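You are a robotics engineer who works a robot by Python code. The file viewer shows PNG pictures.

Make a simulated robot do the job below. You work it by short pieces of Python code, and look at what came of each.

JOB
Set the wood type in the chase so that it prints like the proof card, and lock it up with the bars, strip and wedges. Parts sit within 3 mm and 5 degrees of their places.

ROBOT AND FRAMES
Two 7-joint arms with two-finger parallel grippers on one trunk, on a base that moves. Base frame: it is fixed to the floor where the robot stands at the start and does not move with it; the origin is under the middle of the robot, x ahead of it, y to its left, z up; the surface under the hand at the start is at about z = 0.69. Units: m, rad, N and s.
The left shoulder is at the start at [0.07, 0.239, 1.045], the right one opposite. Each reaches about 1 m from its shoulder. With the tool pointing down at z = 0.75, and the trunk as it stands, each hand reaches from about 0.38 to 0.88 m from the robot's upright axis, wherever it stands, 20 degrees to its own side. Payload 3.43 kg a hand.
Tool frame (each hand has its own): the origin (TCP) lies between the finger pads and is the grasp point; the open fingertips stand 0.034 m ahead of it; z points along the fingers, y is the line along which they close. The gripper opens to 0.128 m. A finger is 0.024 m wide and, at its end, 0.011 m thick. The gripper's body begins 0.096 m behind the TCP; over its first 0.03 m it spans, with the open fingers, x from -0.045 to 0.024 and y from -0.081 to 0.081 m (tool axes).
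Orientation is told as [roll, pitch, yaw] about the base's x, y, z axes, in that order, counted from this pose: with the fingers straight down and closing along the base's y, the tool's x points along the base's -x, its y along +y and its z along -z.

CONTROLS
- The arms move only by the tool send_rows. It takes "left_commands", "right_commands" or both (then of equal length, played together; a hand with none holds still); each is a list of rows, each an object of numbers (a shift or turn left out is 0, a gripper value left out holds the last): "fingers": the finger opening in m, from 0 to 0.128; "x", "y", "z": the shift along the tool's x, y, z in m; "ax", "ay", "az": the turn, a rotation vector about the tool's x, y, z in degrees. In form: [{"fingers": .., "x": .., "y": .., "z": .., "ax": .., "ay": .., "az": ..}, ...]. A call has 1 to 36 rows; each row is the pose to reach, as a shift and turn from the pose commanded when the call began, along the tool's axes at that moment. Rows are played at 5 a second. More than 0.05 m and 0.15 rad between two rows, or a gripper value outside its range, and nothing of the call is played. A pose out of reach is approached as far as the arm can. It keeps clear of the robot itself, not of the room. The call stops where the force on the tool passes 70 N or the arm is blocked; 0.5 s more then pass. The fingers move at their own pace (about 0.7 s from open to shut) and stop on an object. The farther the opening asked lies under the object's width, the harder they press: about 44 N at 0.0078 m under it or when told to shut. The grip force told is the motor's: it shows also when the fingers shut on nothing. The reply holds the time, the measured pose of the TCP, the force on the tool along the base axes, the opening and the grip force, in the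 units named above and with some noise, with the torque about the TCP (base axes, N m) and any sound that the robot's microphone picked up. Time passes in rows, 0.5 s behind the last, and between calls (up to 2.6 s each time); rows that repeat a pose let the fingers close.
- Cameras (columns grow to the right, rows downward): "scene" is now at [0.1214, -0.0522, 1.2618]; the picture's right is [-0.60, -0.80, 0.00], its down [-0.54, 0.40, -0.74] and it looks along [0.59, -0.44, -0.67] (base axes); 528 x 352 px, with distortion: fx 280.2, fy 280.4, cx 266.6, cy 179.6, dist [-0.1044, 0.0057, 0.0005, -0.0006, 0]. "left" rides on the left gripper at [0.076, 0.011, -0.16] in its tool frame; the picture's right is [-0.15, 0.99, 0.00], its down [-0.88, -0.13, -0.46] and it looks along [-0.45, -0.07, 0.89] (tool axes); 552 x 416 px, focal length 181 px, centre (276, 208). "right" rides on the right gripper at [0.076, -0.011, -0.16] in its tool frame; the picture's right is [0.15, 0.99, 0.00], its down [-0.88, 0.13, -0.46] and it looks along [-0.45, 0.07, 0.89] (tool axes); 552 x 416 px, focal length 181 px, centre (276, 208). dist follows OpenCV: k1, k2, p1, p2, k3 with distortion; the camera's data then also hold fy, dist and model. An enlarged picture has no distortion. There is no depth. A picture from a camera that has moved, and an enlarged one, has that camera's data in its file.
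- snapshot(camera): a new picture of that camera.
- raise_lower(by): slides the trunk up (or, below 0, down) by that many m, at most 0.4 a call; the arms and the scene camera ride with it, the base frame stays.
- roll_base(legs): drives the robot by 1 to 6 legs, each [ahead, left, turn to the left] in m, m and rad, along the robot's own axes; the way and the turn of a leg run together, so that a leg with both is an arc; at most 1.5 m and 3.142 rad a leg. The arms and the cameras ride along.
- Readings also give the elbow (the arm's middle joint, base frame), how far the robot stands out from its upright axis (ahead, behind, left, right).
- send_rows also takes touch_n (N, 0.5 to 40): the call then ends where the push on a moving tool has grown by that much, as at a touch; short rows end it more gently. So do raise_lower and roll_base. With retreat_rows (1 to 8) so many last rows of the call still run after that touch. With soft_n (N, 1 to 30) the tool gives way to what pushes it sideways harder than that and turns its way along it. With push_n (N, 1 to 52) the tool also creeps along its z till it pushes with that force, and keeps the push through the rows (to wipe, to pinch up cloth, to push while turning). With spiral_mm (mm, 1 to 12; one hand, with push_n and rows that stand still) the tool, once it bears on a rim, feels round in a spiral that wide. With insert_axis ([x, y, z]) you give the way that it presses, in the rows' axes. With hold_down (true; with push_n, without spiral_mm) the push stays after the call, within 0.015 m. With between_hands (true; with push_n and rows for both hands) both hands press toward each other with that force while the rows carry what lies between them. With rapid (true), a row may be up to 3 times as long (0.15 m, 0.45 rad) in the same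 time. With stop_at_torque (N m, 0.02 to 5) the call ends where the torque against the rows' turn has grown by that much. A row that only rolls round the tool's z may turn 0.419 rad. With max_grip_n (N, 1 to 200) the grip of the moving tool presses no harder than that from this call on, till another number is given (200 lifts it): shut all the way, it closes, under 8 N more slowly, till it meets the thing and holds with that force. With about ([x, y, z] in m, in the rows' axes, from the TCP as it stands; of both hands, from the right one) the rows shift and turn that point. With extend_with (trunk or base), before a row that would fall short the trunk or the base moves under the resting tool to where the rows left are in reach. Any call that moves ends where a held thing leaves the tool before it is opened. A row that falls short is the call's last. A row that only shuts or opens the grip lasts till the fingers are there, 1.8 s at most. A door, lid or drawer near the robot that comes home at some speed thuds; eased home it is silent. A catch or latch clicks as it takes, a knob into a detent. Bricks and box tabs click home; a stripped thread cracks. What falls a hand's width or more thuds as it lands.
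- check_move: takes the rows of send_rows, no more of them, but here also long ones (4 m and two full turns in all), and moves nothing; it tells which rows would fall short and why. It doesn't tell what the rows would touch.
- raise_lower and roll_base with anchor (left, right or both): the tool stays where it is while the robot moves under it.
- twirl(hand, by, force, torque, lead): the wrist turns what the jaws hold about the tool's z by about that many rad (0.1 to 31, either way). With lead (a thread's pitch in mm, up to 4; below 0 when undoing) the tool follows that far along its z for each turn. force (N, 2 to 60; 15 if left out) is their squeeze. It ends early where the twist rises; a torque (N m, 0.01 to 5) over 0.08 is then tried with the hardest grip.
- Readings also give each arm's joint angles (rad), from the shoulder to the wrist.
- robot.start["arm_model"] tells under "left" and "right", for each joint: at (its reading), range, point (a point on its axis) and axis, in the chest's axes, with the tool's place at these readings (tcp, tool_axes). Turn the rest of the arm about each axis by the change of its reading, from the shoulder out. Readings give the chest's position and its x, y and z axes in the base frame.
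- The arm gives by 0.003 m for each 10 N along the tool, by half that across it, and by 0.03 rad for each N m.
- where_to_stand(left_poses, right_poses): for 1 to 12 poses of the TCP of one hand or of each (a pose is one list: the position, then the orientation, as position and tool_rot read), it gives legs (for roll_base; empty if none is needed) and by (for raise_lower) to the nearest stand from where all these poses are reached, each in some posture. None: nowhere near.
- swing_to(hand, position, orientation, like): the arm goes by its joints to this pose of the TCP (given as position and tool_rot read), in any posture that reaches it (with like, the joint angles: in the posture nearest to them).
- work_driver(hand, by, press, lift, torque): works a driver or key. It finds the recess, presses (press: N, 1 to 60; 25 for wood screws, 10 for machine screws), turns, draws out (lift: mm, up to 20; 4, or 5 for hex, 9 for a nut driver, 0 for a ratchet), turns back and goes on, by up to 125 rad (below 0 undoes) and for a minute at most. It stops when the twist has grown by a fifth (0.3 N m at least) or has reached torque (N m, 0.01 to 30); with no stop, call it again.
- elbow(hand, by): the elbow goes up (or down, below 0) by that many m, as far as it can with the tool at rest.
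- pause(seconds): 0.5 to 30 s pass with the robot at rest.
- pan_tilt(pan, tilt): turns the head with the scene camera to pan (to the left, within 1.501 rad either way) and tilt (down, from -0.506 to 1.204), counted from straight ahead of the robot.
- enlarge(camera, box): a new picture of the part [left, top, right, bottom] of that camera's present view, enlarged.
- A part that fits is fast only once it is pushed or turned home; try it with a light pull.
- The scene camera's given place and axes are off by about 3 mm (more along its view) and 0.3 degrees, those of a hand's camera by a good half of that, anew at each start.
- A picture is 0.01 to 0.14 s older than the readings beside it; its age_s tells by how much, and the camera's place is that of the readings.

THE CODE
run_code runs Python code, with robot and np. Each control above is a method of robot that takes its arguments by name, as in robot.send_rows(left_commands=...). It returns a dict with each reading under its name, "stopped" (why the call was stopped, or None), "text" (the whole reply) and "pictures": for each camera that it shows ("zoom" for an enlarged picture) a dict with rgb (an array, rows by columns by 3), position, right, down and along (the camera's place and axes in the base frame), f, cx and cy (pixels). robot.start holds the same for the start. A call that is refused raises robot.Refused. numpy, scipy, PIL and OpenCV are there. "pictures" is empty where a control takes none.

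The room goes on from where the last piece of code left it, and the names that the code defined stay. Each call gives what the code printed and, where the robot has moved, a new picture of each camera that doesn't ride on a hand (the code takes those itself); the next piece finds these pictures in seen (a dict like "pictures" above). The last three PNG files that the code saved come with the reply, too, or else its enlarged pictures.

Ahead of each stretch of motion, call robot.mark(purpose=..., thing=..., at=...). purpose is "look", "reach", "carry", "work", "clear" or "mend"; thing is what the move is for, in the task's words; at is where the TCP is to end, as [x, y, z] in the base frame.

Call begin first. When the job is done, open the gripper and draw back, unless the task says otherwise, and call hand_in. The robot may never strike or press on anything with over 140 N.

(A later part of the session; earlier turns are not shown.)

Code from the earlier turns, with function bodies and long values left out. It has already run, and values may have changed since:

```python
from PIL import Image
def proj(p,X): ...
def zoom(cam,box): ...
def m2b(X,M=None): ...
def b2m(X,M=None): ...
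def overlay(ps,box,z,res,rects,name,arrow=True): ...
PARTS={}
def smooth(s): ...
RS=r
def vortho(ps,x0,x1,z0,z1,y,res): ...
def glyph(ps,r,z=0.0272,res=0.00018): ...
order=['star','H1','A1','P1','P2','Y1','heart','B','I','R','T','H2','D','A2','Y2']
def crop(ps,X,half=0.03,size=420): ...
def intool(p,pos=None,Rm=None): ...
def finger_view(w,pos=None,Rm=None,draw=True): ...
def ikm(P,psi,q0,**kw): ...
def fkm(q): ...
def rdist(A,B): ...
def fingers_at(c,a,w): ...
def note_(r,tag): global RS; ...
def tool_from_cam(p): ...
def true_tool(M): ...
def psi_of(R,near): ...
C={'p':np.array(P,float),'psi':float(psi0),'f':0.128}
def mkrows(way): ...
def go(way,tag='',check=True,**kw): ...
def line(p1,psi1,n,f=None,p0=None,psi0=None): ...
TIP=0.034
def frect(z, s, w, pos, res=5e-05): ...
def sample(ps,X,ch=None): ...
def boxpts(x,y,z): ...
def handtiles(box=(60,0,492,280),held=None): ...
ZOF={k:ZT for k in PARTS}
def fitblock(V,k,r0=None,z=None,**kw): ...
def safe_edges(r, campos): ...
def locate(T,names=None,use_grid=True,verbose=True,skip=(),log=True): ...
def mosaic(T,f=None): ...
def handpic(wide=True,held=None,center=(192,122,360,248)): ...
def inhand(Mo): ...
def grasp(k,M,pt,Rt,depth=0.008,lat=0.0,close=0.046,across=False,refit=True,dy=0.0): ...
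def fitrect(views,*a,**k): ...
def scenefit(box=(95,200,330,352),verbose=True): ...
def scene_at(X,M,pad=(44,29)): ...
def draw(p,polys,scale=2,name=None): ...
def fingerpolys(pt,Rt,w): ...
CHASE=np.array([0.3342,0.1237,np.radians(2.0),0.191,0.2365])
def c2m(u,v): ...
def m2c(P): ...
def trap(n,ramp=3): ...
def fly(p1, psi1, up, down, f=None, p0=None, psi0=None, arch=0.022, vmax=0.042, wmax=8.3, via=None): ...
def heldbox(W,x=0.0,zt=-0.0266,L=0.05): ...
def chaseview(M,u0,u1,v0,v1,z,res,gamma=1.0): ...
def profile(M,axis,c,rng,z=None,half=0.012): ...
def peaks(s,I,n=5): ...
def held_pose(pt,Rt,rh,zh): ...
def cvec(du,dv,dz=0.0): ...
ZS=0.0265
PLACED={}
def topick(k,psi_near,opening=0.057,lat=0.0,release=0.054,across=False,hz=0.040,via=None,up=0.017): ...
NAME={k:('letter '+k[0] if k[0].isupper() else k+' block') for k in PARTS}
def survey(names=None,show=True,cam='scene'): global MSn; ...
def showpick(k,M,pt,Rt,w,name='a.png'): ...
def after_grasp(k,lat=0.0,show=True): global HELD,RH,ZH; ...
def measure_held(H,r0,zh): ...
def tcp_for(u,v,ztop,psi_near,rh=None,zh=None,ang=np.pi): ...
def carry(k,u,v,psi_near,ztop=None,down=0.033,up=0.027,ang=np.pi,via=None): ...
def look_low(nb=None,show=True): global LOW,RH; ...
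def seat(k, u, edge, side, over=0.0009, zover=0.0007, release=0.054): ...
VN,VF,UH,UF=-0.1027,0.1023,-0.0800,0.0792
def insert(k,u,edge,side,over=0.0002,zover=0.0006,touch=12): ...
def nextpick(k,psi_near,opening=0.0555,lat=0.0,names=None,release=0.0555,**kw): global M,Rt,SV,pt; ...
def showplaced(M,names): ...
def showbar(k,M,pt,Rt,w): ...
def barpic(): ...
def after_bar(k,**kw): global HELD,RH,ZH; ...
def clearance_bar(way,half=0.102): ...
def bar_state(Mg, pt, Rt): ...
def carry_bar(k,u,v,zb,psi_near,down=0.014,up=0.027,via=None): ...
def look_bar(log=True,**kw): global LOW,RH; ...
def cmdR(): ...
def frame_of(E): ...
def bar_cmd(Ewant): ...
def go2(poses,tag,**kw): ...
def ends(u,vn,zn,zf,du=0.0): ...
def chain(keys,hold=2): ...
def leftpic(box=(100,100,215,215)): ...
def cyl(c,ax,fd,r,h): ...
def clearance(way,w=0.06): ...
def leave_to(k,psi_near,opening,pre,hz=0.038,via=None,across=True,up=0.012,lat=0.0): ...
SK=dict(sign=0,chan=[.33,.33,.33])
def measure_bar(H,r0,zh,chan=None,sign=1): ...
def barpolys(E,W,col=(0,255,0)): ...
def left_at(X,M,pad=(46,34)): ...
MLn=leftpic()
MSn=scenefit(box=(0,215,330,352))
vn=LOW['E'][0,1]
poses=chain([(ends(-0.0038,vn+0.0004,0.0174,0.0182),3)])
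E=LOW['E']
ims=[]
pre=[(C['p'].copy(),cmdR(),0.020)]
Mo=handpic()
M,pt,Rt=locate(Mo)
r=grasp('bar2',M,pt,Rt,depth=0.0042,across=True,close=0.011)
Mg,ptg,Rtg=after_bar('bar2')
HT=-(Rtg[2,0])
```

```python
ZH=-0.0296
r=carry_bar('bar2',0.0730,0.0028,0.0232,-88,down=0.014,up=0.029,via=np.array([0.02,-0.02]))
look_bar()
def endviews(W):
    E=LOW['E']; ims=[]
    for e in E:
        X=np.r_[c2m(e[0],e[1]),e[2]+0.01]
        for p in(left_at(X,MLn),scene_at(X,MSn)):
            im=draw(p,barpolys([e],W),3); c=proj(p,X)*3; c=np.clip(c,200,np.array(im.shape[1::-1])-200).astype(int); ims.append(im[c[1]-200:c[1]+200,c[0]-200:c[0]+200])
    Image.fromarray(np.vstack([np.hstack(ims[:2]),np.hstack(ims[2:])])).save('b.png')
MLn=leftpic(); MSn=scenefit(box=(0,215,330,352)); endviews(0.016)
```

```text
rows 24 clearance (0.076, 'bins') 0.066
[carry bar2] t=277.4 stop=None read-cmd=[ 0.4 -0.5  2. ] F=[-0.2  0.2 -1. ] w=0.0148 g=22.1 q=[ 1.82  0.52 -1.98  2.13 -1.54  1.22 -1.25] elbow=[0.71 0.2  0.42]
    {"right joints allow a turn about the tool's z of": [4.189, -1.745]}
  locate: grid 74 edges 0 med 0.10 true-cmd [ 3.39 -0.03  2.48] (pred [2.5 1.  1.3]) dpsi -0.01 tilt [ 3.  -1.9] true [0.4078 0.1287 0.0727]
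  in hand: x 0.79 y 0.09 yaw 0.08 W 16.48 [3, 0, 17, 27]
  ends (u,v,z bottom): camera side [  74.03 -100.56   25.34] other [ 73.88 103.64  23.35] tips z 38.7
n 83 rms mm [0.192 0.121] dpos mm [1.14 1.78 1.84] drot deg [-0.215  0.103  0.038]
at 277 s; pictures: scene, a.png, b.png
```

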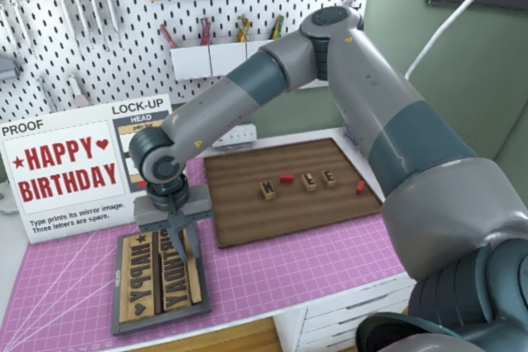

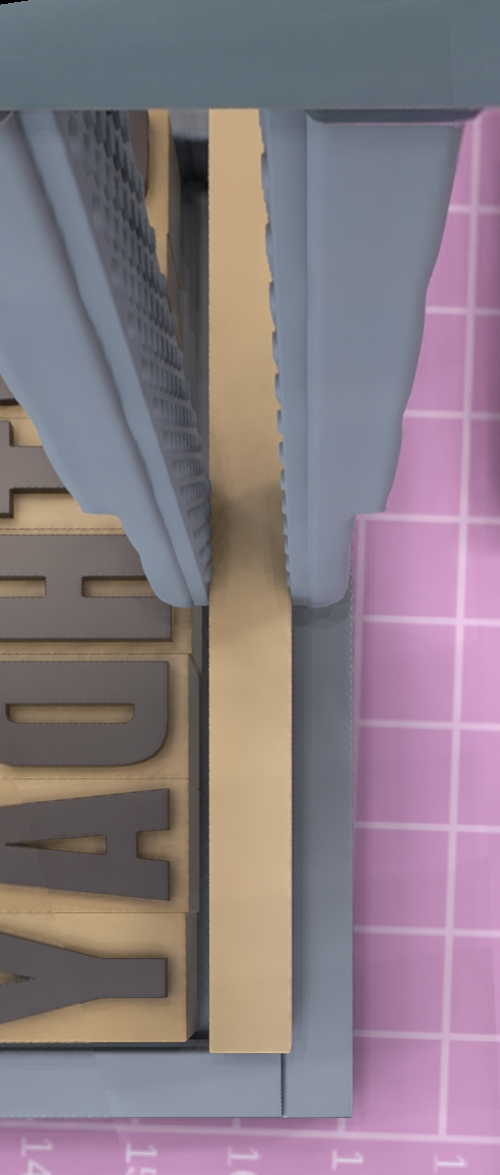

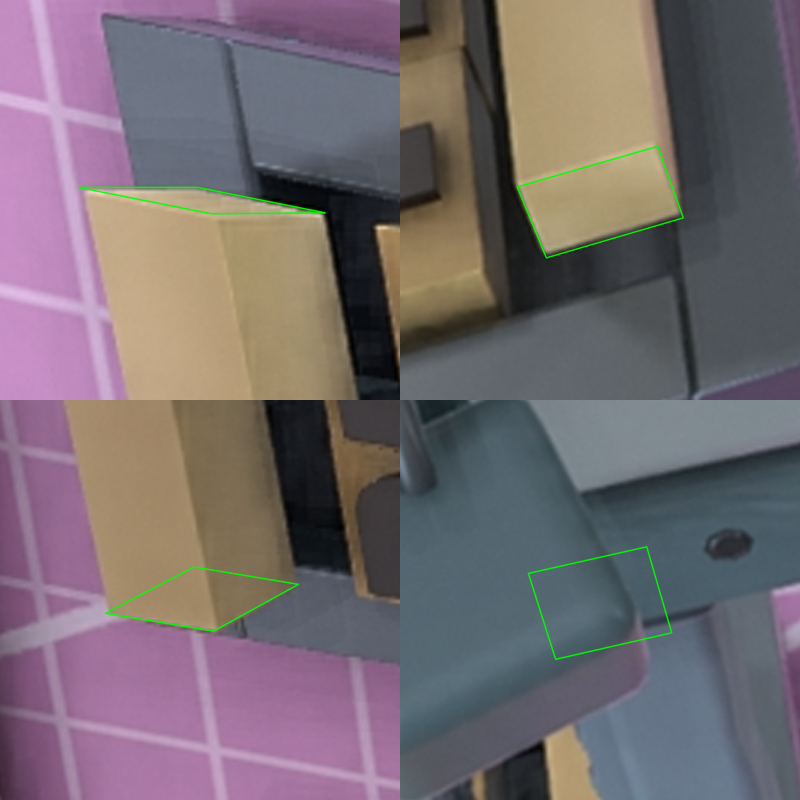

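```python
robot.mark(purpose='work',thing='pale bar and type',at=m2b(C['p']+cvec(-0.0187,-0.003,-0.005)).tolist())
poses=chain([(ends(0.0680,-0.0997,0.0226,0.0222),2),(ends(0.0552,-0.0997,0.0218,0.0222),5),(ends(0.0553,-0.0997,0.0162,0.0236),3),(ends(0.0554,VN-0.0007,0.0158,0.0234),3)])
r=go2(poses,'push bar2',touch_n=10)
look_bar(log=False)
def stack(M,vs=(-0.087,-0.055,-0.028,0.0,0.05,0.088)):
    for v in vs:
        s,I=profile(M,'u',-0.005,(v-0.005,v+0.005),z=0.0255,half=0.088); print(round(v*1000),[p[0] for p in peaks(s,I,14)])
MLn=leftpic(); Image.fromarray(chaseview(MLn,-0.105,0.105,-0.125,0.125,ZS,0.00025,0.9)).save('l.png')
for k,du in(('heart',-0.0019),('star',-0.0019),('P1',-0.0019)):
    r0=PLACED[k].copy(); r0[:2]=c2m(-0.0380,m2c(r0[:2])[1]); r_,info=fitrect(MLn,r0,ZS,srchs=(0.0015,0.0008)); print(k,m2c(r_[:2])*1000,r_[3]*1000,info)
```

```text
[push bar2] t=280.5 stop=None read-cmd=[0.5 1.7 0.3] F=[ 1.6  0.6 -0.6] T=[ 0.04 -0.05  0.01] w=0.0148 g=21.1
  locate: grid 72 edges 0 med 0.11 true-cmd [3.42 1.78 1.57] (pred [2.5 1.  1.4]) dpsi -0.02 tilt [-0.8 44. ] true [0.3895 0.1247 0.0671]
  in hand: x 0.79 y 0.09 yaw 0.08 W 16.41 [3, 0, 17, 27]
  ends (u,v,z bottom): camera side [  55.36 -101.65   14.98] other [ 55.42 102.43  22.4 ] tips z 33.1
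heart [-38.29242448 -87.42705296] 50.18557414958075 ([6, 6, 9, 10], 31)
star [-38.55887311  85.94552939] 50.140299264693 ([6, 6, 10, 10], 32)
P1 [-38.38050975 -28.70551616] 50.16109762832029 ([5, 5, 10, 10], 30)
at 281 s; pictures: scene, a.png, l.png
```

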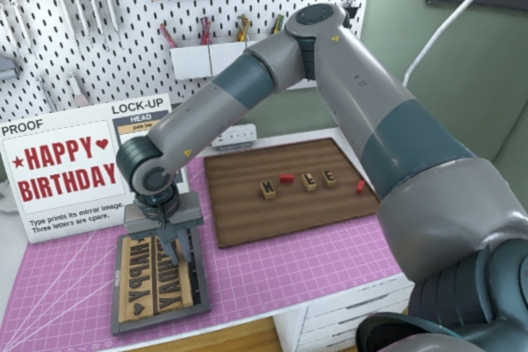

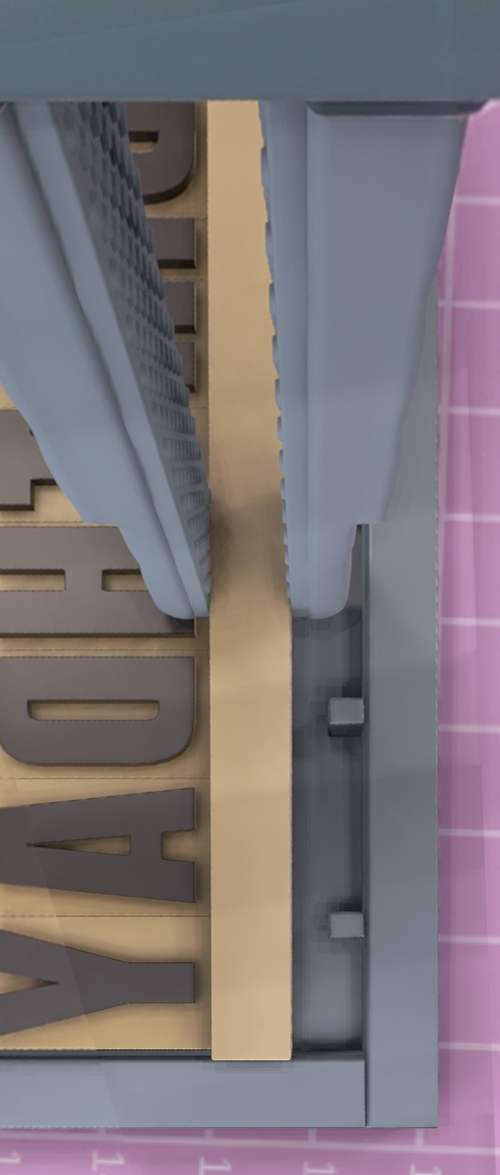

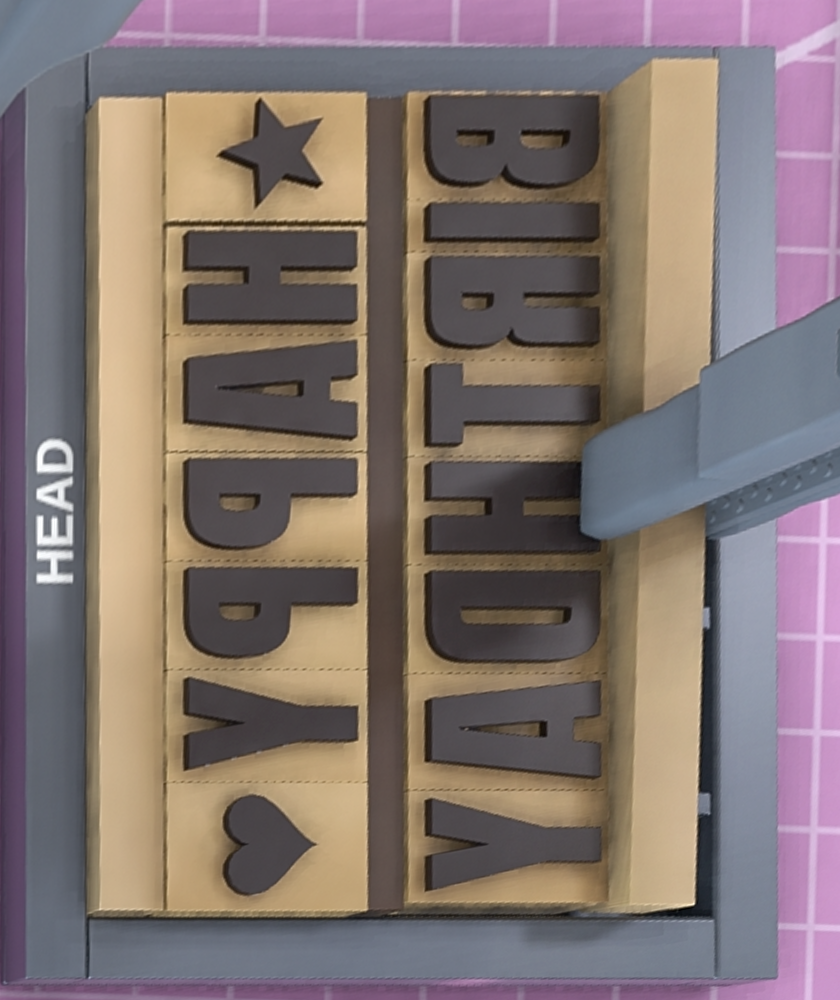

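```python
robot.mark(purpose='carry',thing='pale bar',at=m2b(C['p']+[0,0,-0.002]).tolist())
poses=chain([(ends(0.0556,VN-0.0004,0.0152,0.0222),2),(ends(0.0556,VN-0.0001,0.0167,0.0167),4)])
r=go2(poses,'level bar2',touch_n=8)
look_bar(log=False); endviews(0.016)
```

```text
[level bar2] t=282.3 stop=None read-cmd=[0.8 0.1 2.1] F=[0.7 2.5 0.1] T=[0.2 0.  0. ] w=0.0148 g=21.9
  locate: grid 71 edges 0 med 0.12 true-cmd [3.13 1.17 1.81] (pred [2.5 1.  1.4]) dpsi -0.02 tilt [ 3.5 17.9] true [0.3894 0.1247 0.0653]
  in hand: x 0.79 y 0.10 yaw 0.07 W 16.40 [3, 0, 17, 27]
  ends (u,v,z bottom): camera side [  55.45 -102.91   15.91] other [ 55.47 101.29  17.96] tips z 31.3
at 282 s; pictures: scene, a.png, b.png
```

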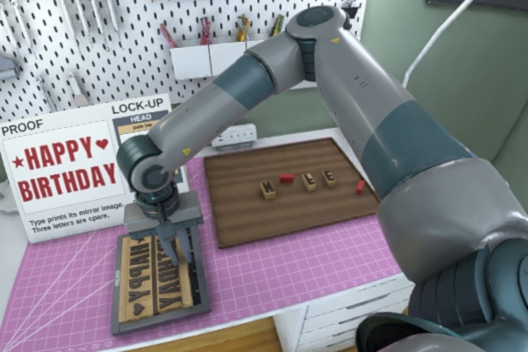

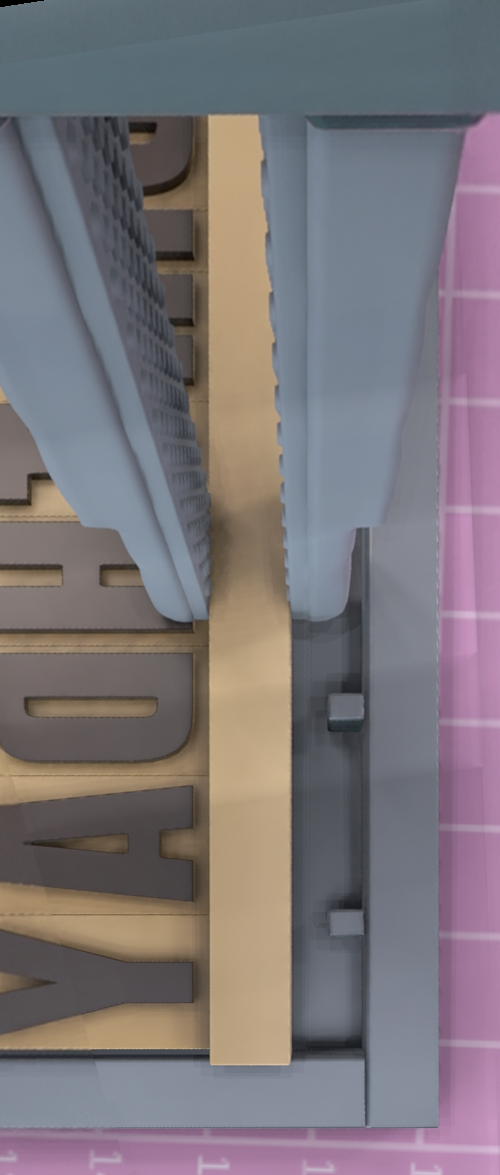

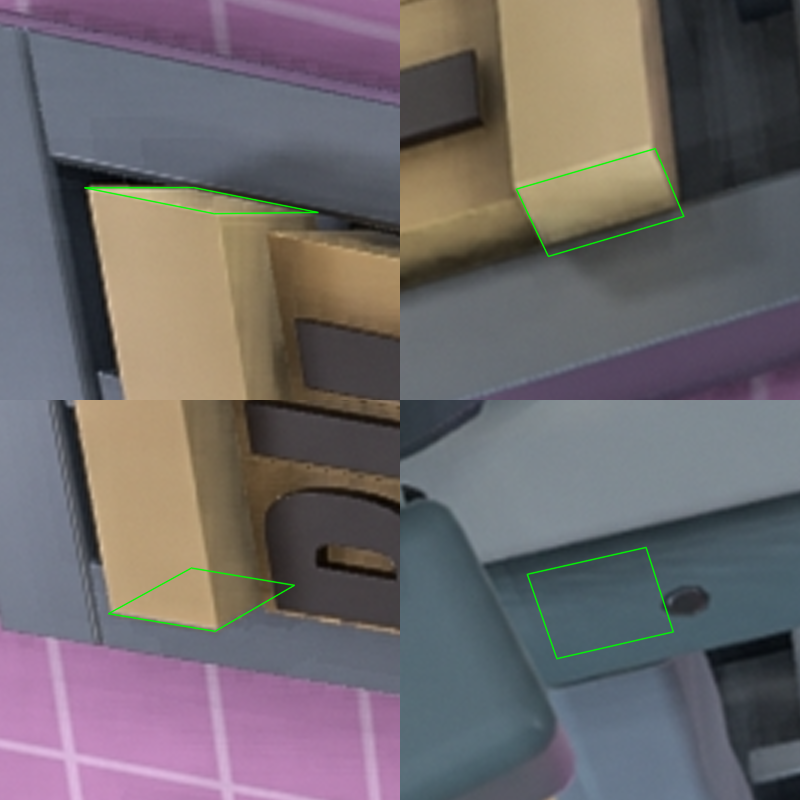

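```python
pre=[(C['p'].copy(),cmdR(),0.026)]
PLACED['bar2']=np.array([*c2m(0.0555,-0.0006),CHASE[2]+np.pi/2,0.2042,0.016]); PARTS.pop('bar2')
for k in order[:7]: pass
for k in('star','H1','A2','P2','P1','Y2','heart'): PLACED[k][:2]=c2m(-0.0382,m2c(PLACED[k][:2])[1])
for k in('B','I','R','T','H2','D','A1','Y1'): PLACED[k][:2]=c2m(0.0220,m2c(PLACED[k][:2])[1])
PLACED['strip'][:2]=c2m(-0.0081,-0.0002); PLACED['bar1'][:2]=c2m(-0.0713,-0.0002)
r=leave_to('w1',-105,0.049,pre,hz=0.041,across=False,lat=-0.006)
SV=survey()
Mo=handpic(); M,pt,Rt=locate(Mo); showpick('w1',M,pt,Rt,0.049)
```

```text
rows 17 (0.113, 'card')
[to w1] t=286.5 stop=None read-cmd=[ 0.2 -1.3  2.6] F=[-0.2 -0.8 -0.7] T=[-0.01 -0.   -0.01] w=0.0491 g=0.0
  scene heart: u -38.01 v -86.64 yaw 0.04 size 50.2x31.9 v-edges -102.62 -70.67 [6, 6, 10, 10]
  scene Y2: u -38.05 v -56.22 yaw 0.04 size 50.2x27.3 v-edges -69.87 -42.56 [5, 5, 9, 10]
  scene P1: u -38.06 v -28.59 yaw 0.04 size 50.3x26.3 v-edges -41.74 -15.44 [5, 5, 9, 1]
  scene P2: u -38.07 v -1.95 yaw -0.06 size 50.2x27.5 v-edges -15.70 11.80 [5, 5, 9, 2]
  scene A2: u -38.11 v 26.80 yaw 0.05 size 50.2x28.4 v-edges 12.62 40.98 [5, 5, 10, 9]
  scene H1: u -38.11 v 54.60 yaw 0.01 size 50.2x27.9 v-edges 40.66 68.54 [5, 5, 1, 10]
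  scene star: u -38.13 v 85.98 yaw 0.01 size 50.1x32.2 v-edges 69.90 102.06 [6, 6, 10, 10]
  scene B: u 22.02 v 88.82 yaw -0.08 size 50.2x26.9 v-edges 75.37 102.28 [5, 5, 10, 2]
  scene I: u 22.06 v 68.76 yaw -0.19 size 50.1x13.2 v-edges 62.17 75.34 [3, 3, 9, 0]
  scene R: u 22.07 v 48.85 yaw -0.05 size 50.3x27.2 v-edges 35.24 62.47 [5, 5, 3, 0]
  scene T: u 22.14 v 22.90 yaw -0.25 size 50.2x23.8 v-edges 10.99 34.82 [4, 4, 9, 7]
  scene H2: u 23.27 v -2.93 yaw -0.05 size 50.3x27.3 v-edges -16.58 10.73 [5, 5, 9, 0]
  scene D: u 22.27 v -29.66 yaw -0.01 size 50.2x29.4 v-edges -44.34 -14.98 [5, 5, 2, 0]
  scene A1: u 22.25 v -57.69 yaw 0.05 size 50.3x28.3 v-edges -71.83 -43.56 [5, 5, 6, 10]
  scene Y1: u 22.27 v -86.59 yaw 0.03 size 50.3x27.9 v-edges -100.55 -72.64 [5, 5, 10, 10]
  scene bar1: u -70.83 v -0.10 yaw 0.01 size 204.0x17.1 v-edges -8.64 8.44 [3, 3, 40, 0]
  scene strip: u -7.35 v 0.12 yaw 0.01 size 204.0x10.1 v-edges -4.95 5.19 [0, 3, 23, 7]
  scene bar2: u 57.01 v -0.16 yaw 0.04 size 203.9x16.0 v-edges -8.14 7.83 [3, 3, 40, 40]
  locate: grid 8 edges 33 med 0.09 true-cmd [3.83 1.38 2.1 ] (pred [3.7 1.8 0.7]) dpsi -0.01 tilt [0.3 1.1] true [0.6965 0.338  0.0764]
at 286 s; pictures: scene, s.png, a.png
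```

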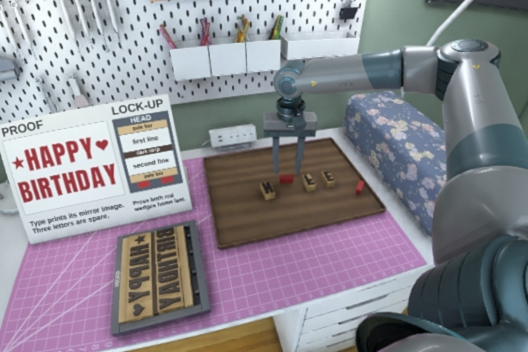

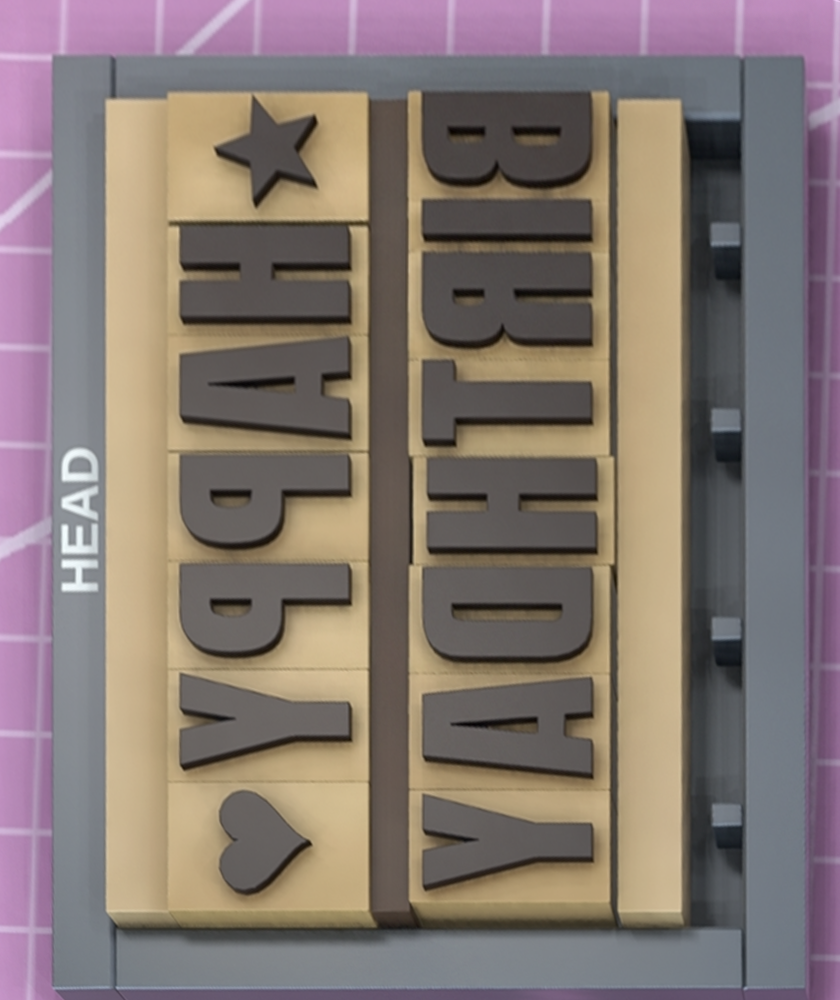

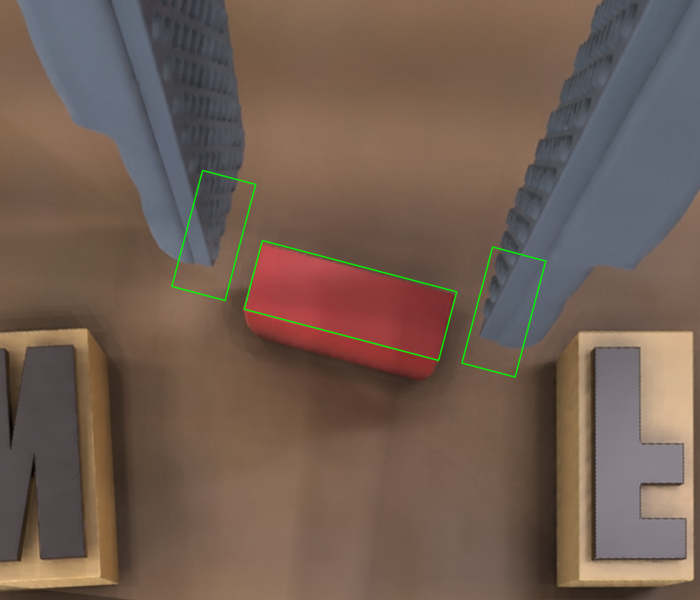

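```python
Ms=scenefit(box=(60,215,260,352))
Image.fromarray(chaseview(Ms,-0.105,0.105,-0.125,0.125,0.02,0.00025,0.9)).save('s.png')
showpick('w1',M,pt,Rt,0.049,'a.png')
p=robot.snapshot(camera='right')['pictures']['right']; Image.fromarray(p['rgb']).resize((1104,832),Image.BICUBIC).save('b.png')
print(pt,psi_of(Rt,C['psi']))
```

```text
n 54 rms mm [0.176 0.105] dpos mm [2.49 2.49 1.15] drot deg [-0.234  0.211  0.103]
[0.69654849 0.33802181 0.07644383] -104.7905121721062
at 286 s; pictures: s.png, a.png, b.png
```

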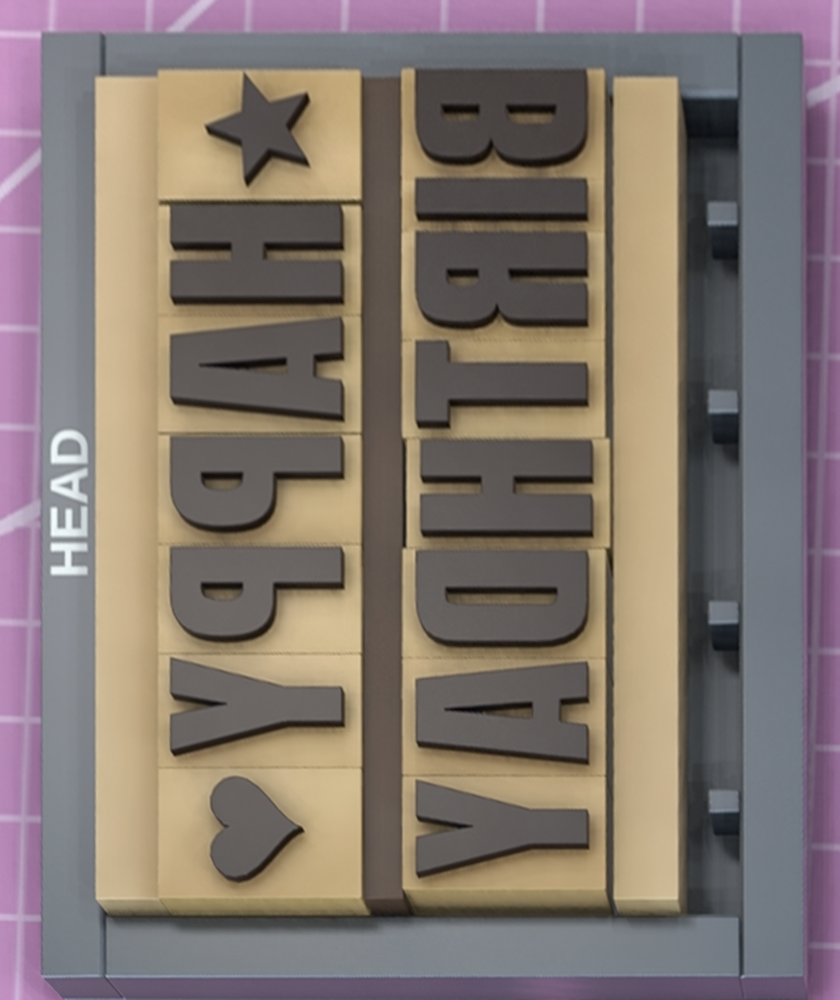

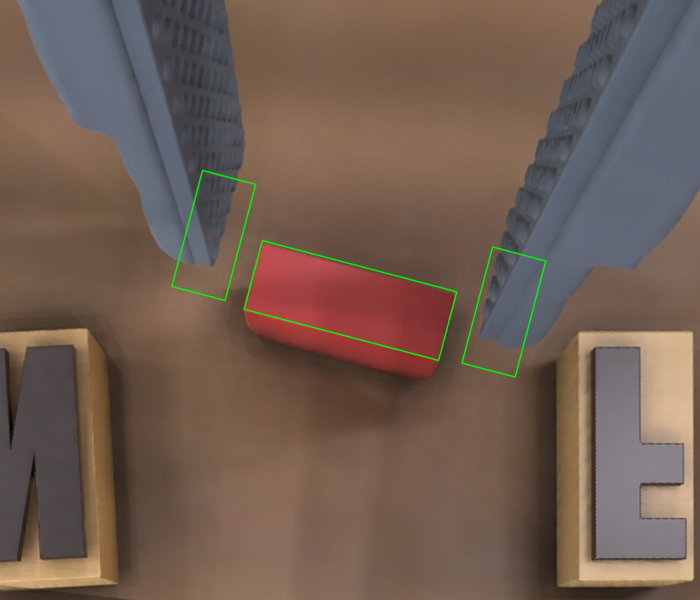

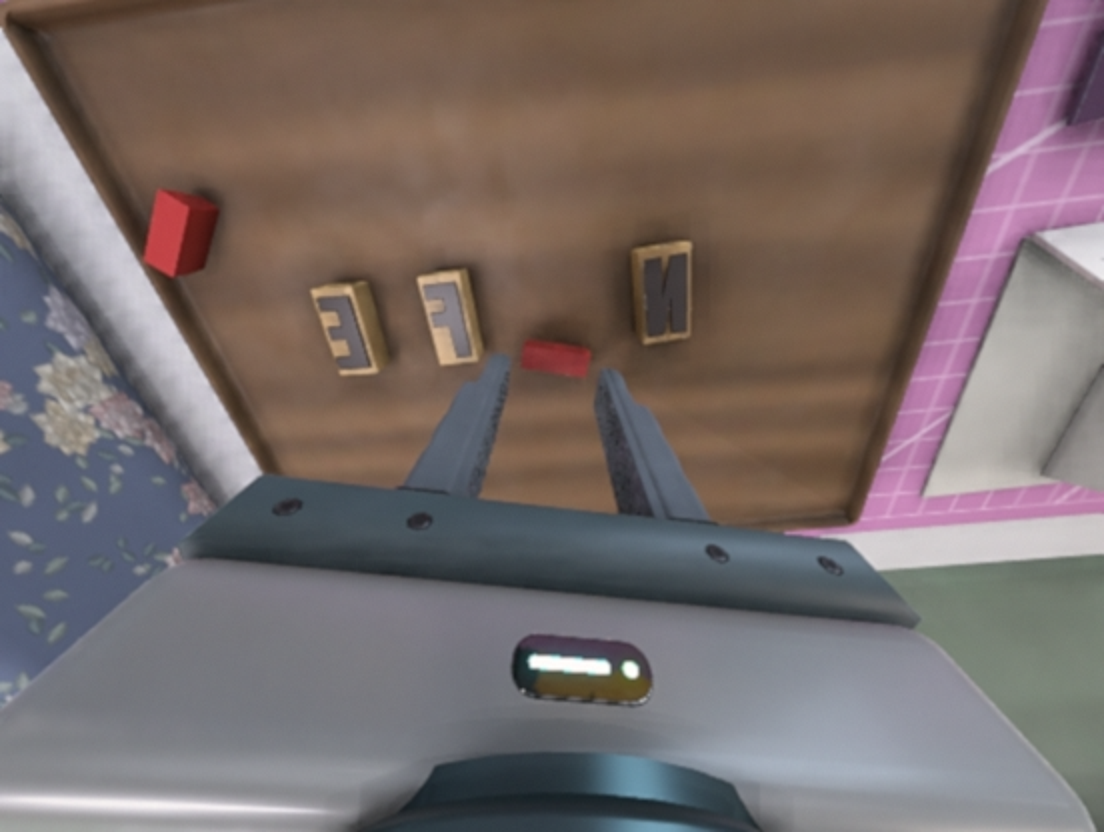

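```python
r=grasp('w1',M,pt,Rt,depth=0.0063,lat=-0.0065,close=0.032)
Mo=handpic(); Mg,ptg,Rtg=locate(Mo,skip=('w1',),log=False)
print('read z',b2m(r['right_position']))
H=inhand(Mo); ZH=ZOF['w1']-ptg[2]; print('depth',(ZH+TIP)*1000)
r0=PARTS['w1']; a=r0[2]-np.radians(psi_of(Rtg,C['psi'])); F=np.diag([1.,-1,-1]); c=F@Rtg.T@(np.r_[r0[:2],ZOF['w1']]-ptg); print(c*1000,np.degrees(a))
rr,info=fitrect(H,[c[0],0,a,r0[3],r0[4]],ZH,edges=(2,3),fixL=r0[3],srchs=(0.002,0.0008),chan=[1,0,0]); print(rr*[1000,1000,57.3,1000,1000],info)
overlay(H,(-0.04,0.04,-0.04,0.04),ZH,0.0001,{'h':rr},'h.png',True)
```

```text
refit w1 [-0.21 -0.53] -0.13 ([3, 3, 8, 4], 18)
  move [ -0.21   0.4  -23.24] turn -0.1
[grasp w1] t=288.4 stop=None read-cmd=[0.2 0.5 0.8] F=[ 0.6 -0.4 -1.3] w=0.0387 g=34.9 q=[ 1.83  1.1  -2.08  1.72 -1.5   1.27 -1.93] elbow=[0.94 0.12 0.39]
    {'left_mean force': [0.07, -0.26, -0.06], 'right_mean force': [0.23, 0.18, -0.09], "right joints allow a turn about the tool's z of": [4.887, -1.047]}
  locate: grid 6 edges 26 med 0.04 true-cmd [4.7  1.96 0.82] (pred [3.7 1.8 0.7]) dpsi 0.08 tilt [ 1.  -0.1] true [0.6972 0.339  0.0519]
read z [0.69273833 0.3375311  0.0519    ]
depth 7.57879769868761
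[  6.71640367  -0.66266701 -26.41919772] 90.03285212453645
[ 7.11734873  0.00022444 90.03927706 40.2020592  13.98939829] ([0, 0, 7, 0], 7)
at 288 s; pictures: scene, h.png
```

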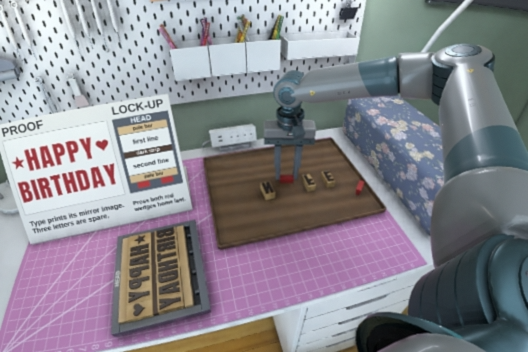

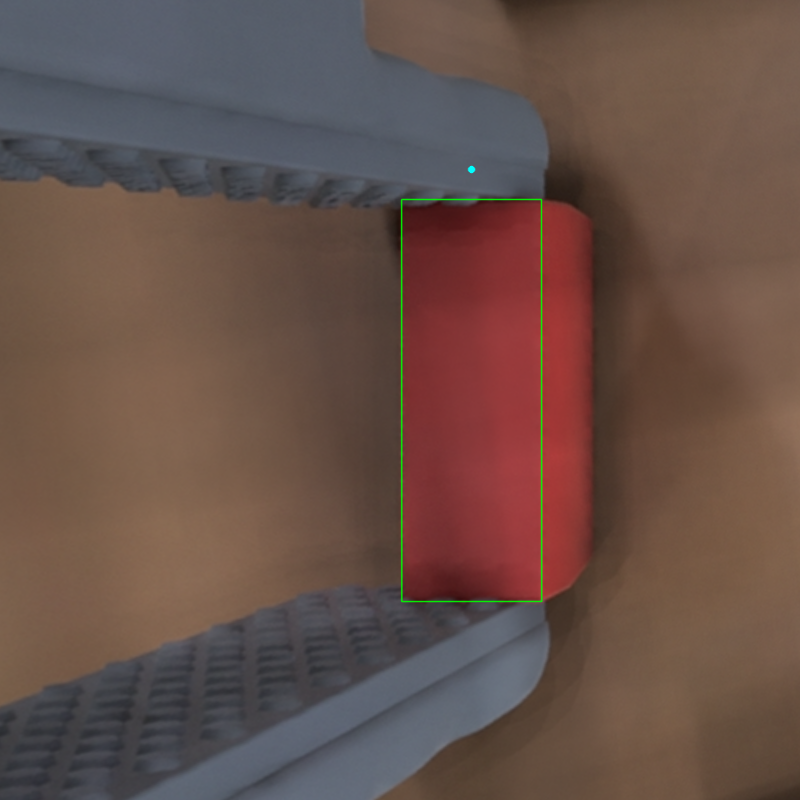

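```python
RH=np.array([rr[0],0,rr[2],0.040,0.014]); HELD=['w1']; ZH=0.0255-0.0523
z=zoom('scene',[100,95,200,225]); Image.fromarray(z['rgb']).save('a.png'); print(z['rgb'].shape)
z=zoom('scene',[160,215,235,320]); Image.fromarray(z['rgb']).save('b.png')
Ml=leftpic(); Image.fromarray(chaseview(Ml,0.03,0.105,-0.12,0.12,0.015,0.0002,0.7)).save('l.png')
print(Ml[0]['position'],m2c(Ml[0]['position']),Ms[0]['position'],m2c(Ms[0]['position']))
```

```text
(354, 528, 3)
[ 0.0402566  -0.06015706  0.50821116] [-0.30018085 -0.17348658] [ 0.48254962 -0.234243    0.56394588] [ 0.13576722 -0.36290228]
at 288 s; pictures: a.png, b.png, l.png
```

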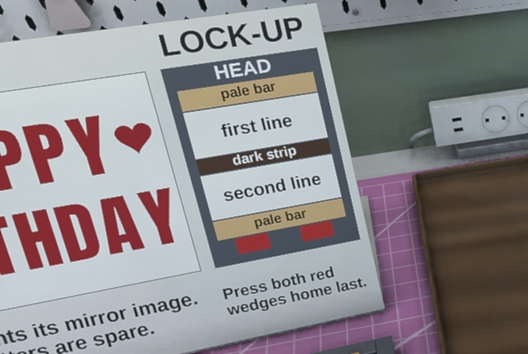

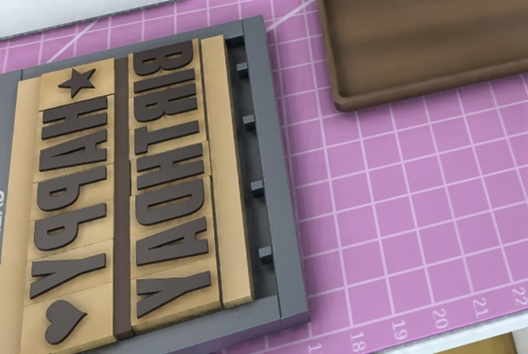

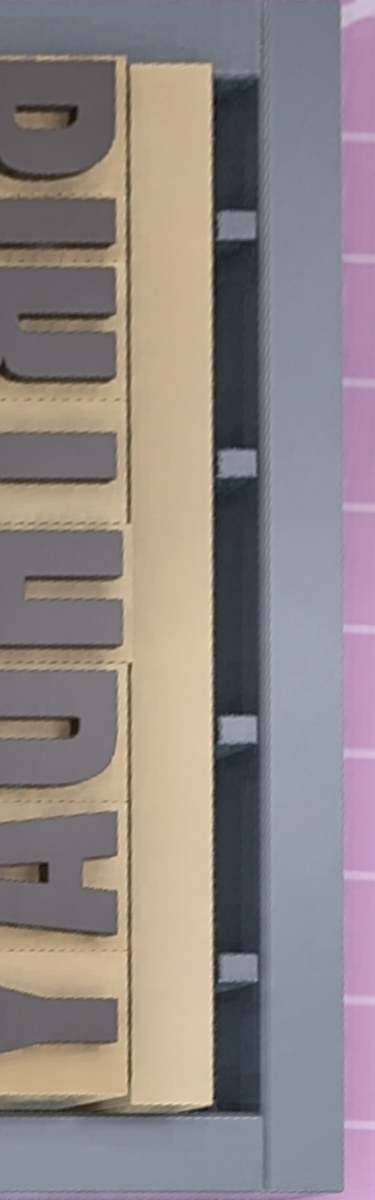

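```python
print(NAME['w1'],NAME['w2'])
r=carry('w1',0.0722,0.0498,-178,ztop=0.0495,down=0.014,up=0.032,ang=-np.pi/2)
def wlook(show='a.png'):
    global RH,LOW
    Mo=handpic(); Mg,ptg,Rtg=locate(Mo,names=('none',)); H=inhand(Mo)
    rr,info=fitrect(H,RH,ZH,edges=(2,3),fixL=0.040,fixW=0.014,srchs=(0.002,0.0008),chan=[1,0,0]); rr[1]=0; RH=rr
    print('  in hand',np.round(rr*[1000,1000,57.3,1000,1000],2),info)
    F=np.diag([1.,-1,-1]); X=ptg+Rtg@F@np.array([RH[0],RH[1],ZH]); a=np.radians(psi_of(Rtg,C['psi']))+RH[2]
    da=(np.degrees(a-CHASE[2]-np.pi/2)+90)%180-90; uv=m2c(X)
    LOW=dict(uv=uv,z=X[2],da=da,M=Mg,pt=ptg,Rt=Rtg,H=H); print('  wedge u %.2f v %.2f top %.2f yaw %.2f'%(uv[0]*1000,uv[1]*1000,X[2]*1000,da))
    if show: Image.fromarray(chaseview(Mg,0.03,0.11,uv[1]-0.05,uv[1]+0.05,0.0196,0.0001,0.8)).save(show)
wlook()
overlay(LOW['H'],(-0.04,0.04,-0.04,0.04),ZH,0.0001,{'h':RH},'h.png',True)
```

```text
red wedge red wedge
  rows 19 clearance (0.098, 'card')
[carry w1] t=292.4 stop=None read-cmd=[ 0.6 -0.4 -0.4] F=[-0.7 -0.6  0.3] w=0.0387 g=35.0 q=[ 1.86  0.55 -2.05  2.02 -1.48  1.18  0.16] elbow=[0.72 0.2  0.44]
    {"right joints allow a turn about the tool's z of": [2.967, -3.142]}
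  locate: grid 19 edges 0 med 0.14 true-cmd [2.97 0.18 1.49] (pred [2.5 1.1 1.3]) dpsi 0.18 tilt [ 2.2 -0.7] true [0.4121 0.1754 0.0765]
  in hand [ 6.96  0.   90.94 40.   14.  ] ([0, 0, 7, 1], 8)
  wedge u 72.80 v 48.86 top 49.66 yaw 1.09
at 292 s; pictures: scene, a.png, h.png
```

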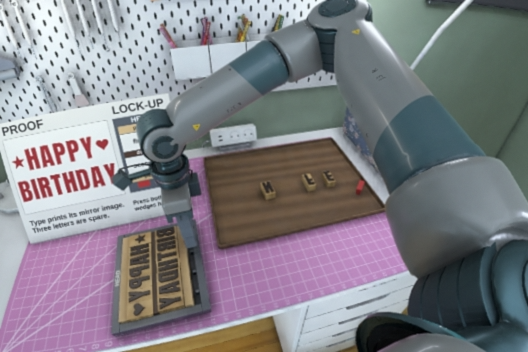

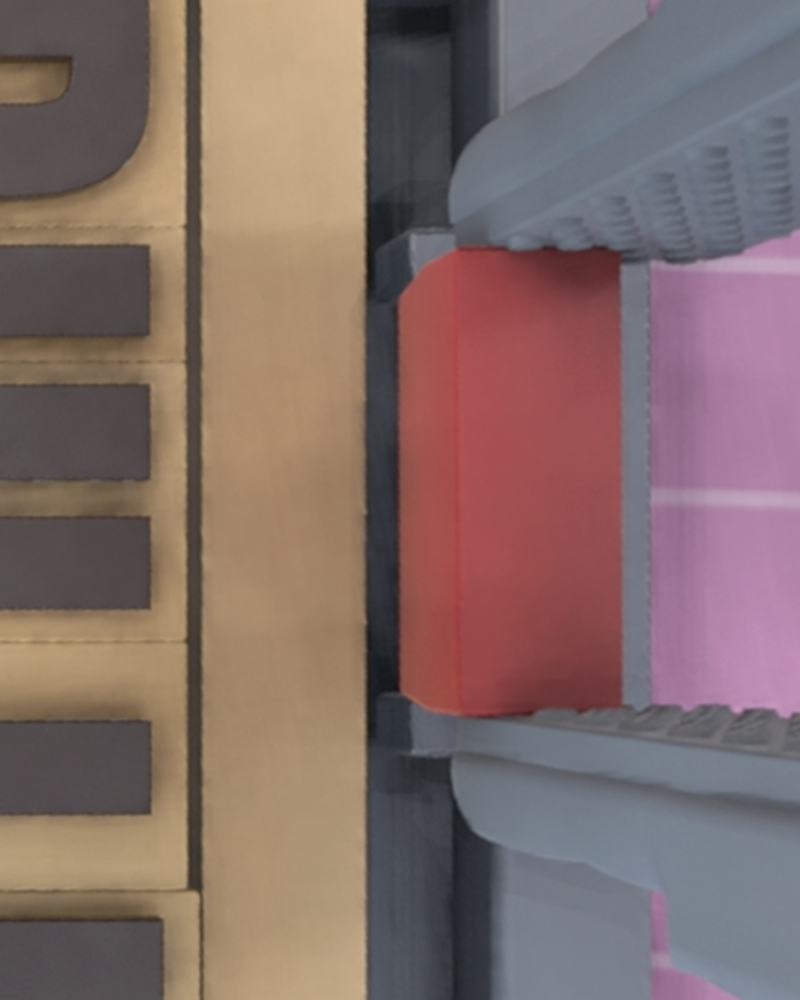

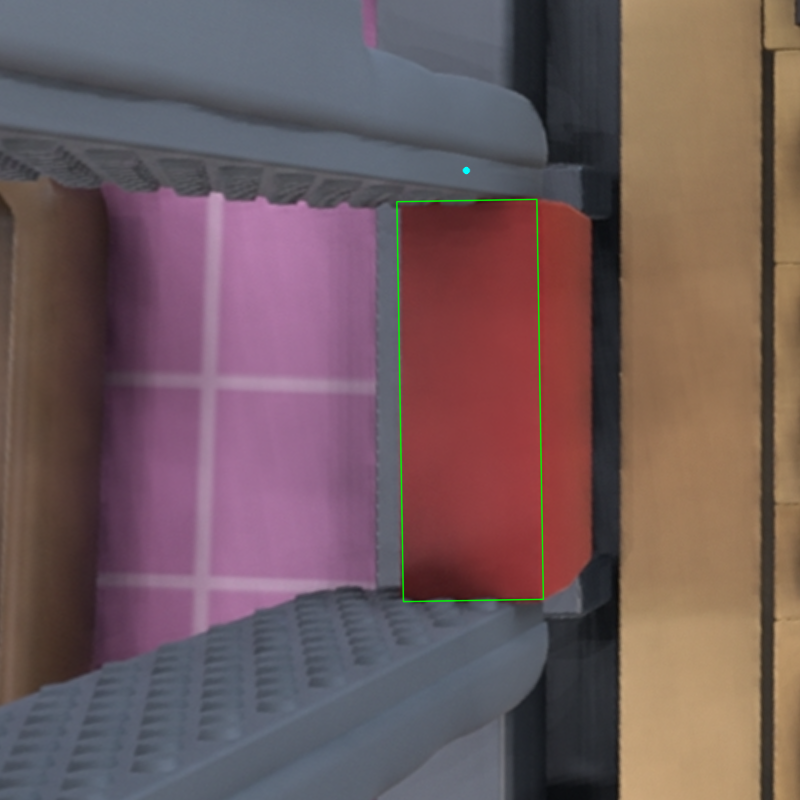

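```python
Mg=LOW['M']; H=LOW['H']
rr,info=fitrect(H,[0.007,0,np.pi/2,0.040,0.014],ZH,edges=(2,),fixL=0.040,fixW=0.014,srchs=(0.002,0.0008),chan=[1,-1,0]); print(np.round(rr*[1000,1000,57.3,1000,1000],2),info)
for v0 in (0.036,0.05,0.062):
    print('v',v0,'bar z24.4',peaks(*profile(Mg,'u',0.057,(v0-0.003,v0+0.003),z=0.0244,half=0.014)))
    print('   wedge top',peaks(*profile(Mg,'u',0.073,(v0-0.003,v0+0.003),z=LOW['z'],half=0.014),n=6))
    print('   wedge bottom',peaks(*profile(Mg,'u',0.068,(v0-0.003,v0+0.003),z=LOW['z']-0.022,half=0.006)))
    print('   rim outer',peaks(*profile(Mg,'u',0.095,(v0-0.003,v0+0.003),z=0.0190,half=0.003)))
print('rim inner',peaks(*profile(Mg,'u',0.079,(0.090,0.096),z=0.0190,half=0.007)),peaks(*profile(Mg,'u',0.079,(0.002,0.008),z=0.0190,half=0.007)))
print('lugs far',peaks(*profile(Mg,'v',0.074,(0.072,0.074),z=0.0185,half=0.007)))
print('lugs near',peaks(*profile(Mg,'v',0.026,(0.072,0.074),z=0.0185,half=0.007)))
print(m2c(Mg[0]['position']),Mg[0]['position'][2])
Image.fromarray(chaseview(Mg,0.055,0.095,0.015,0.085,0.0185,0.00007,0.6)).save('a.png')
```

```text
[ 6.99 -0.   90.01 40.   14.  ] ([0, 0, 7, 0], 7)
v 0.036 bar z24.4 [(44.15, 11), (47.6, -72), (49.1, 65), (65.15, -62), (68.45, 42)]
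   wedge top [(60.7, 45), (65.5, -4), (66.0, 4), (79.8, 26), (82.3, 20), (85.15, 4)]
   wedge bottom [(62.85, -6), (64.2, -63), (67.45, 42), (72.8, -4), (73.35, 4)]
   rim outer [(92.4, 23), (95.35, 19)]
v 0.05 bar z24.4 [(44.1, 22), (47.6, -70), (49.1, 58), (65.1, -51), (68.4, 42)]
   wedge top [(60.65, 45), (65.8, 8), (79.75, 13), (82.35, 13), (82.95, 5), (86.1, 5)]
   wedge bottom [(62.75, -5), (64.15, -52), (66.6, -4), (67.4, 42), (73.2, 8)]
   rim outer [(92.35, 13), (95.35, 16), (96.15, 3)]
v 0.062 bar z24.4 [(44.05, 18), (47.55, -66), (49.1, 60), (65.05, -55), (68.35, 40)]
   wedge top [(60.6, 46), (79.7, 23), (81.9, -7), (82.35, 11), (85.1, 5), (86.1, 5)]
   wedge bottom [(62.7, -6), (64.1, -55), (66.65, -4), (67.35, 41), (73.05, 6)]
   rim outer [(92.3, 16), (94.9, -6), (95.35, 10), (96.1, 3)]
rim inner [(75.2, -11), (79.05, 19), (80.05, 26), (80.6, -10), (85.75, -31)] [(73.0, -5), (75.35, -12), (79.35, 23), (80.3, 16), (85.85, -29)]
lugs far [(72.25, -23), (73.05, 9), (74.5, 11), (75.6, -26), (76.35, -24)]
lugs near [(23.3, 36), (24.0, -9), (24.85, 8), (27.55, 14), (28.4, 11)]
[0.00439756 0.03702611] 0.232926410880253
at 292 s; pictures: a.png
```

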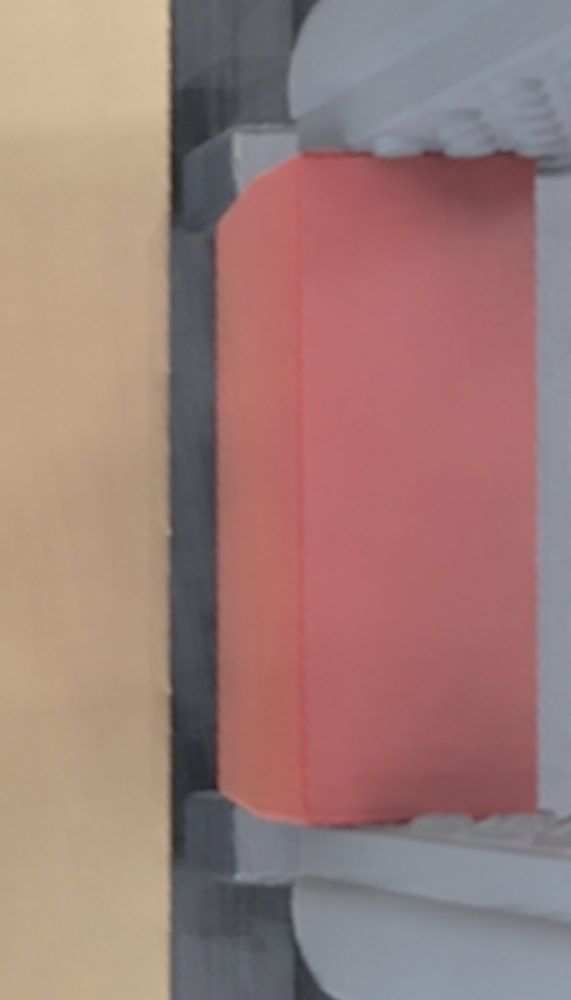

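```python
def wdown(u0,v0,z0,vt,da,prof,touch=14,tag='wedge in'):
    p0=C['p'].copy(); ps0=C['psi']; way=[]
    for i,(u,z) in enumerate(prof):
        a=0.65 if i==0 else 1
        way.append((p0+cvec(u*1e-3-u0,(vt-v0)*a,z*1e-3-z0),ps0-da*a,None))
    robot.mark(purpose='carry',thing='red wedge',at=m2b(way[-1][0]).tolist())
    return go(way,tag,check=False,touch_n=touch),way
W0=dict(p=C['p'].copy(),read=b2m(RS['right_position']),u=0.0728,v=0.04886,z=LOW['z'])
r,way=wdown(0.0728,0.04886,LOW['z'],0.04965,0.15,[(72.3,48.5),(72.1,45.5),(72.0,41.5),(71.5,37.5),(70.6,34.0),(70.0,31.5),(70.6,29.5),(71.4,28.0),(71.6,27.0),(71.6,27.0)])
print(r['text'])
d=b2m(r['right_position'])-W0['read']; print('moved',d*1000,'top est',(W0['z']+d[2])*1000)
```

```text
[wedge in] t=294.5 stop=None read-cmd=[-0.7  0.2  0.6] F=[ 1.7 -2.   5.2] w=0.0387 g=34.6 q=[ 1.82  0.54 -2.06  2.   -1.52  1.16  0.17] elbow=[0.72 0.2  0.43]
    {"right joints allow a turn about the tool's z of": [2.793, -3.142]}
t: 294.5
left_position: [0.6503, 0.0718, 1.0419]
left_tool_rot: [0.0, 0.002, 0.005]
left_wrist_force: [-0.5, -0.4, -0.2]
left_torque: [-0.04, 0.0, 0.0]
left_grip_width: 0.1278
left_finger_force: 0.1
left_joint angles: [2.032, 0.883, -1.513, 1.888, -1.152, 1.861, -2.066]
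left_elbow: [0.4669, 0.3355, 1.1696]
right_position: [0.6681, -0.3452, 0.7449]
right_tool_rot: [-0.002, 0.001, -1.9]
right_wrist_force: [-2.5, -0.9, 5.2]
right_torque: [0.02, 0.01, -0.02]
right_grip_width: 0.0387
right_finger_force: 34.6
right_joint angles: [1.824, 0.536, -2.059, 2.002, -1.517, 1.155, 0.166]
right_elbow: [0.5815, -0.6475, 1.117]
right joints allow a turn about the tool's z of: [2.793, -3.142]
trunk travel left (down, up): [-0.517, 0.423]
robot x, y, heading: [0.1319, -0.2148, 0.005]
stands out: [0.602, 0.299, 0.624, 0.513]
chest position: [0.1378, -0.2154, 1.0363]
chest axes: [[1.0, 0.0054, -0.0035], [-0.0054, 1.0, -0.0006], [0.0035, 0.0006, 1.0]]
head pan, tilt: [-0.639, 0.733]
moved [ -2.56324488   1.37104911 -21.7       ] top est 27.96353864528358
at 295 s; pictures: scene
```

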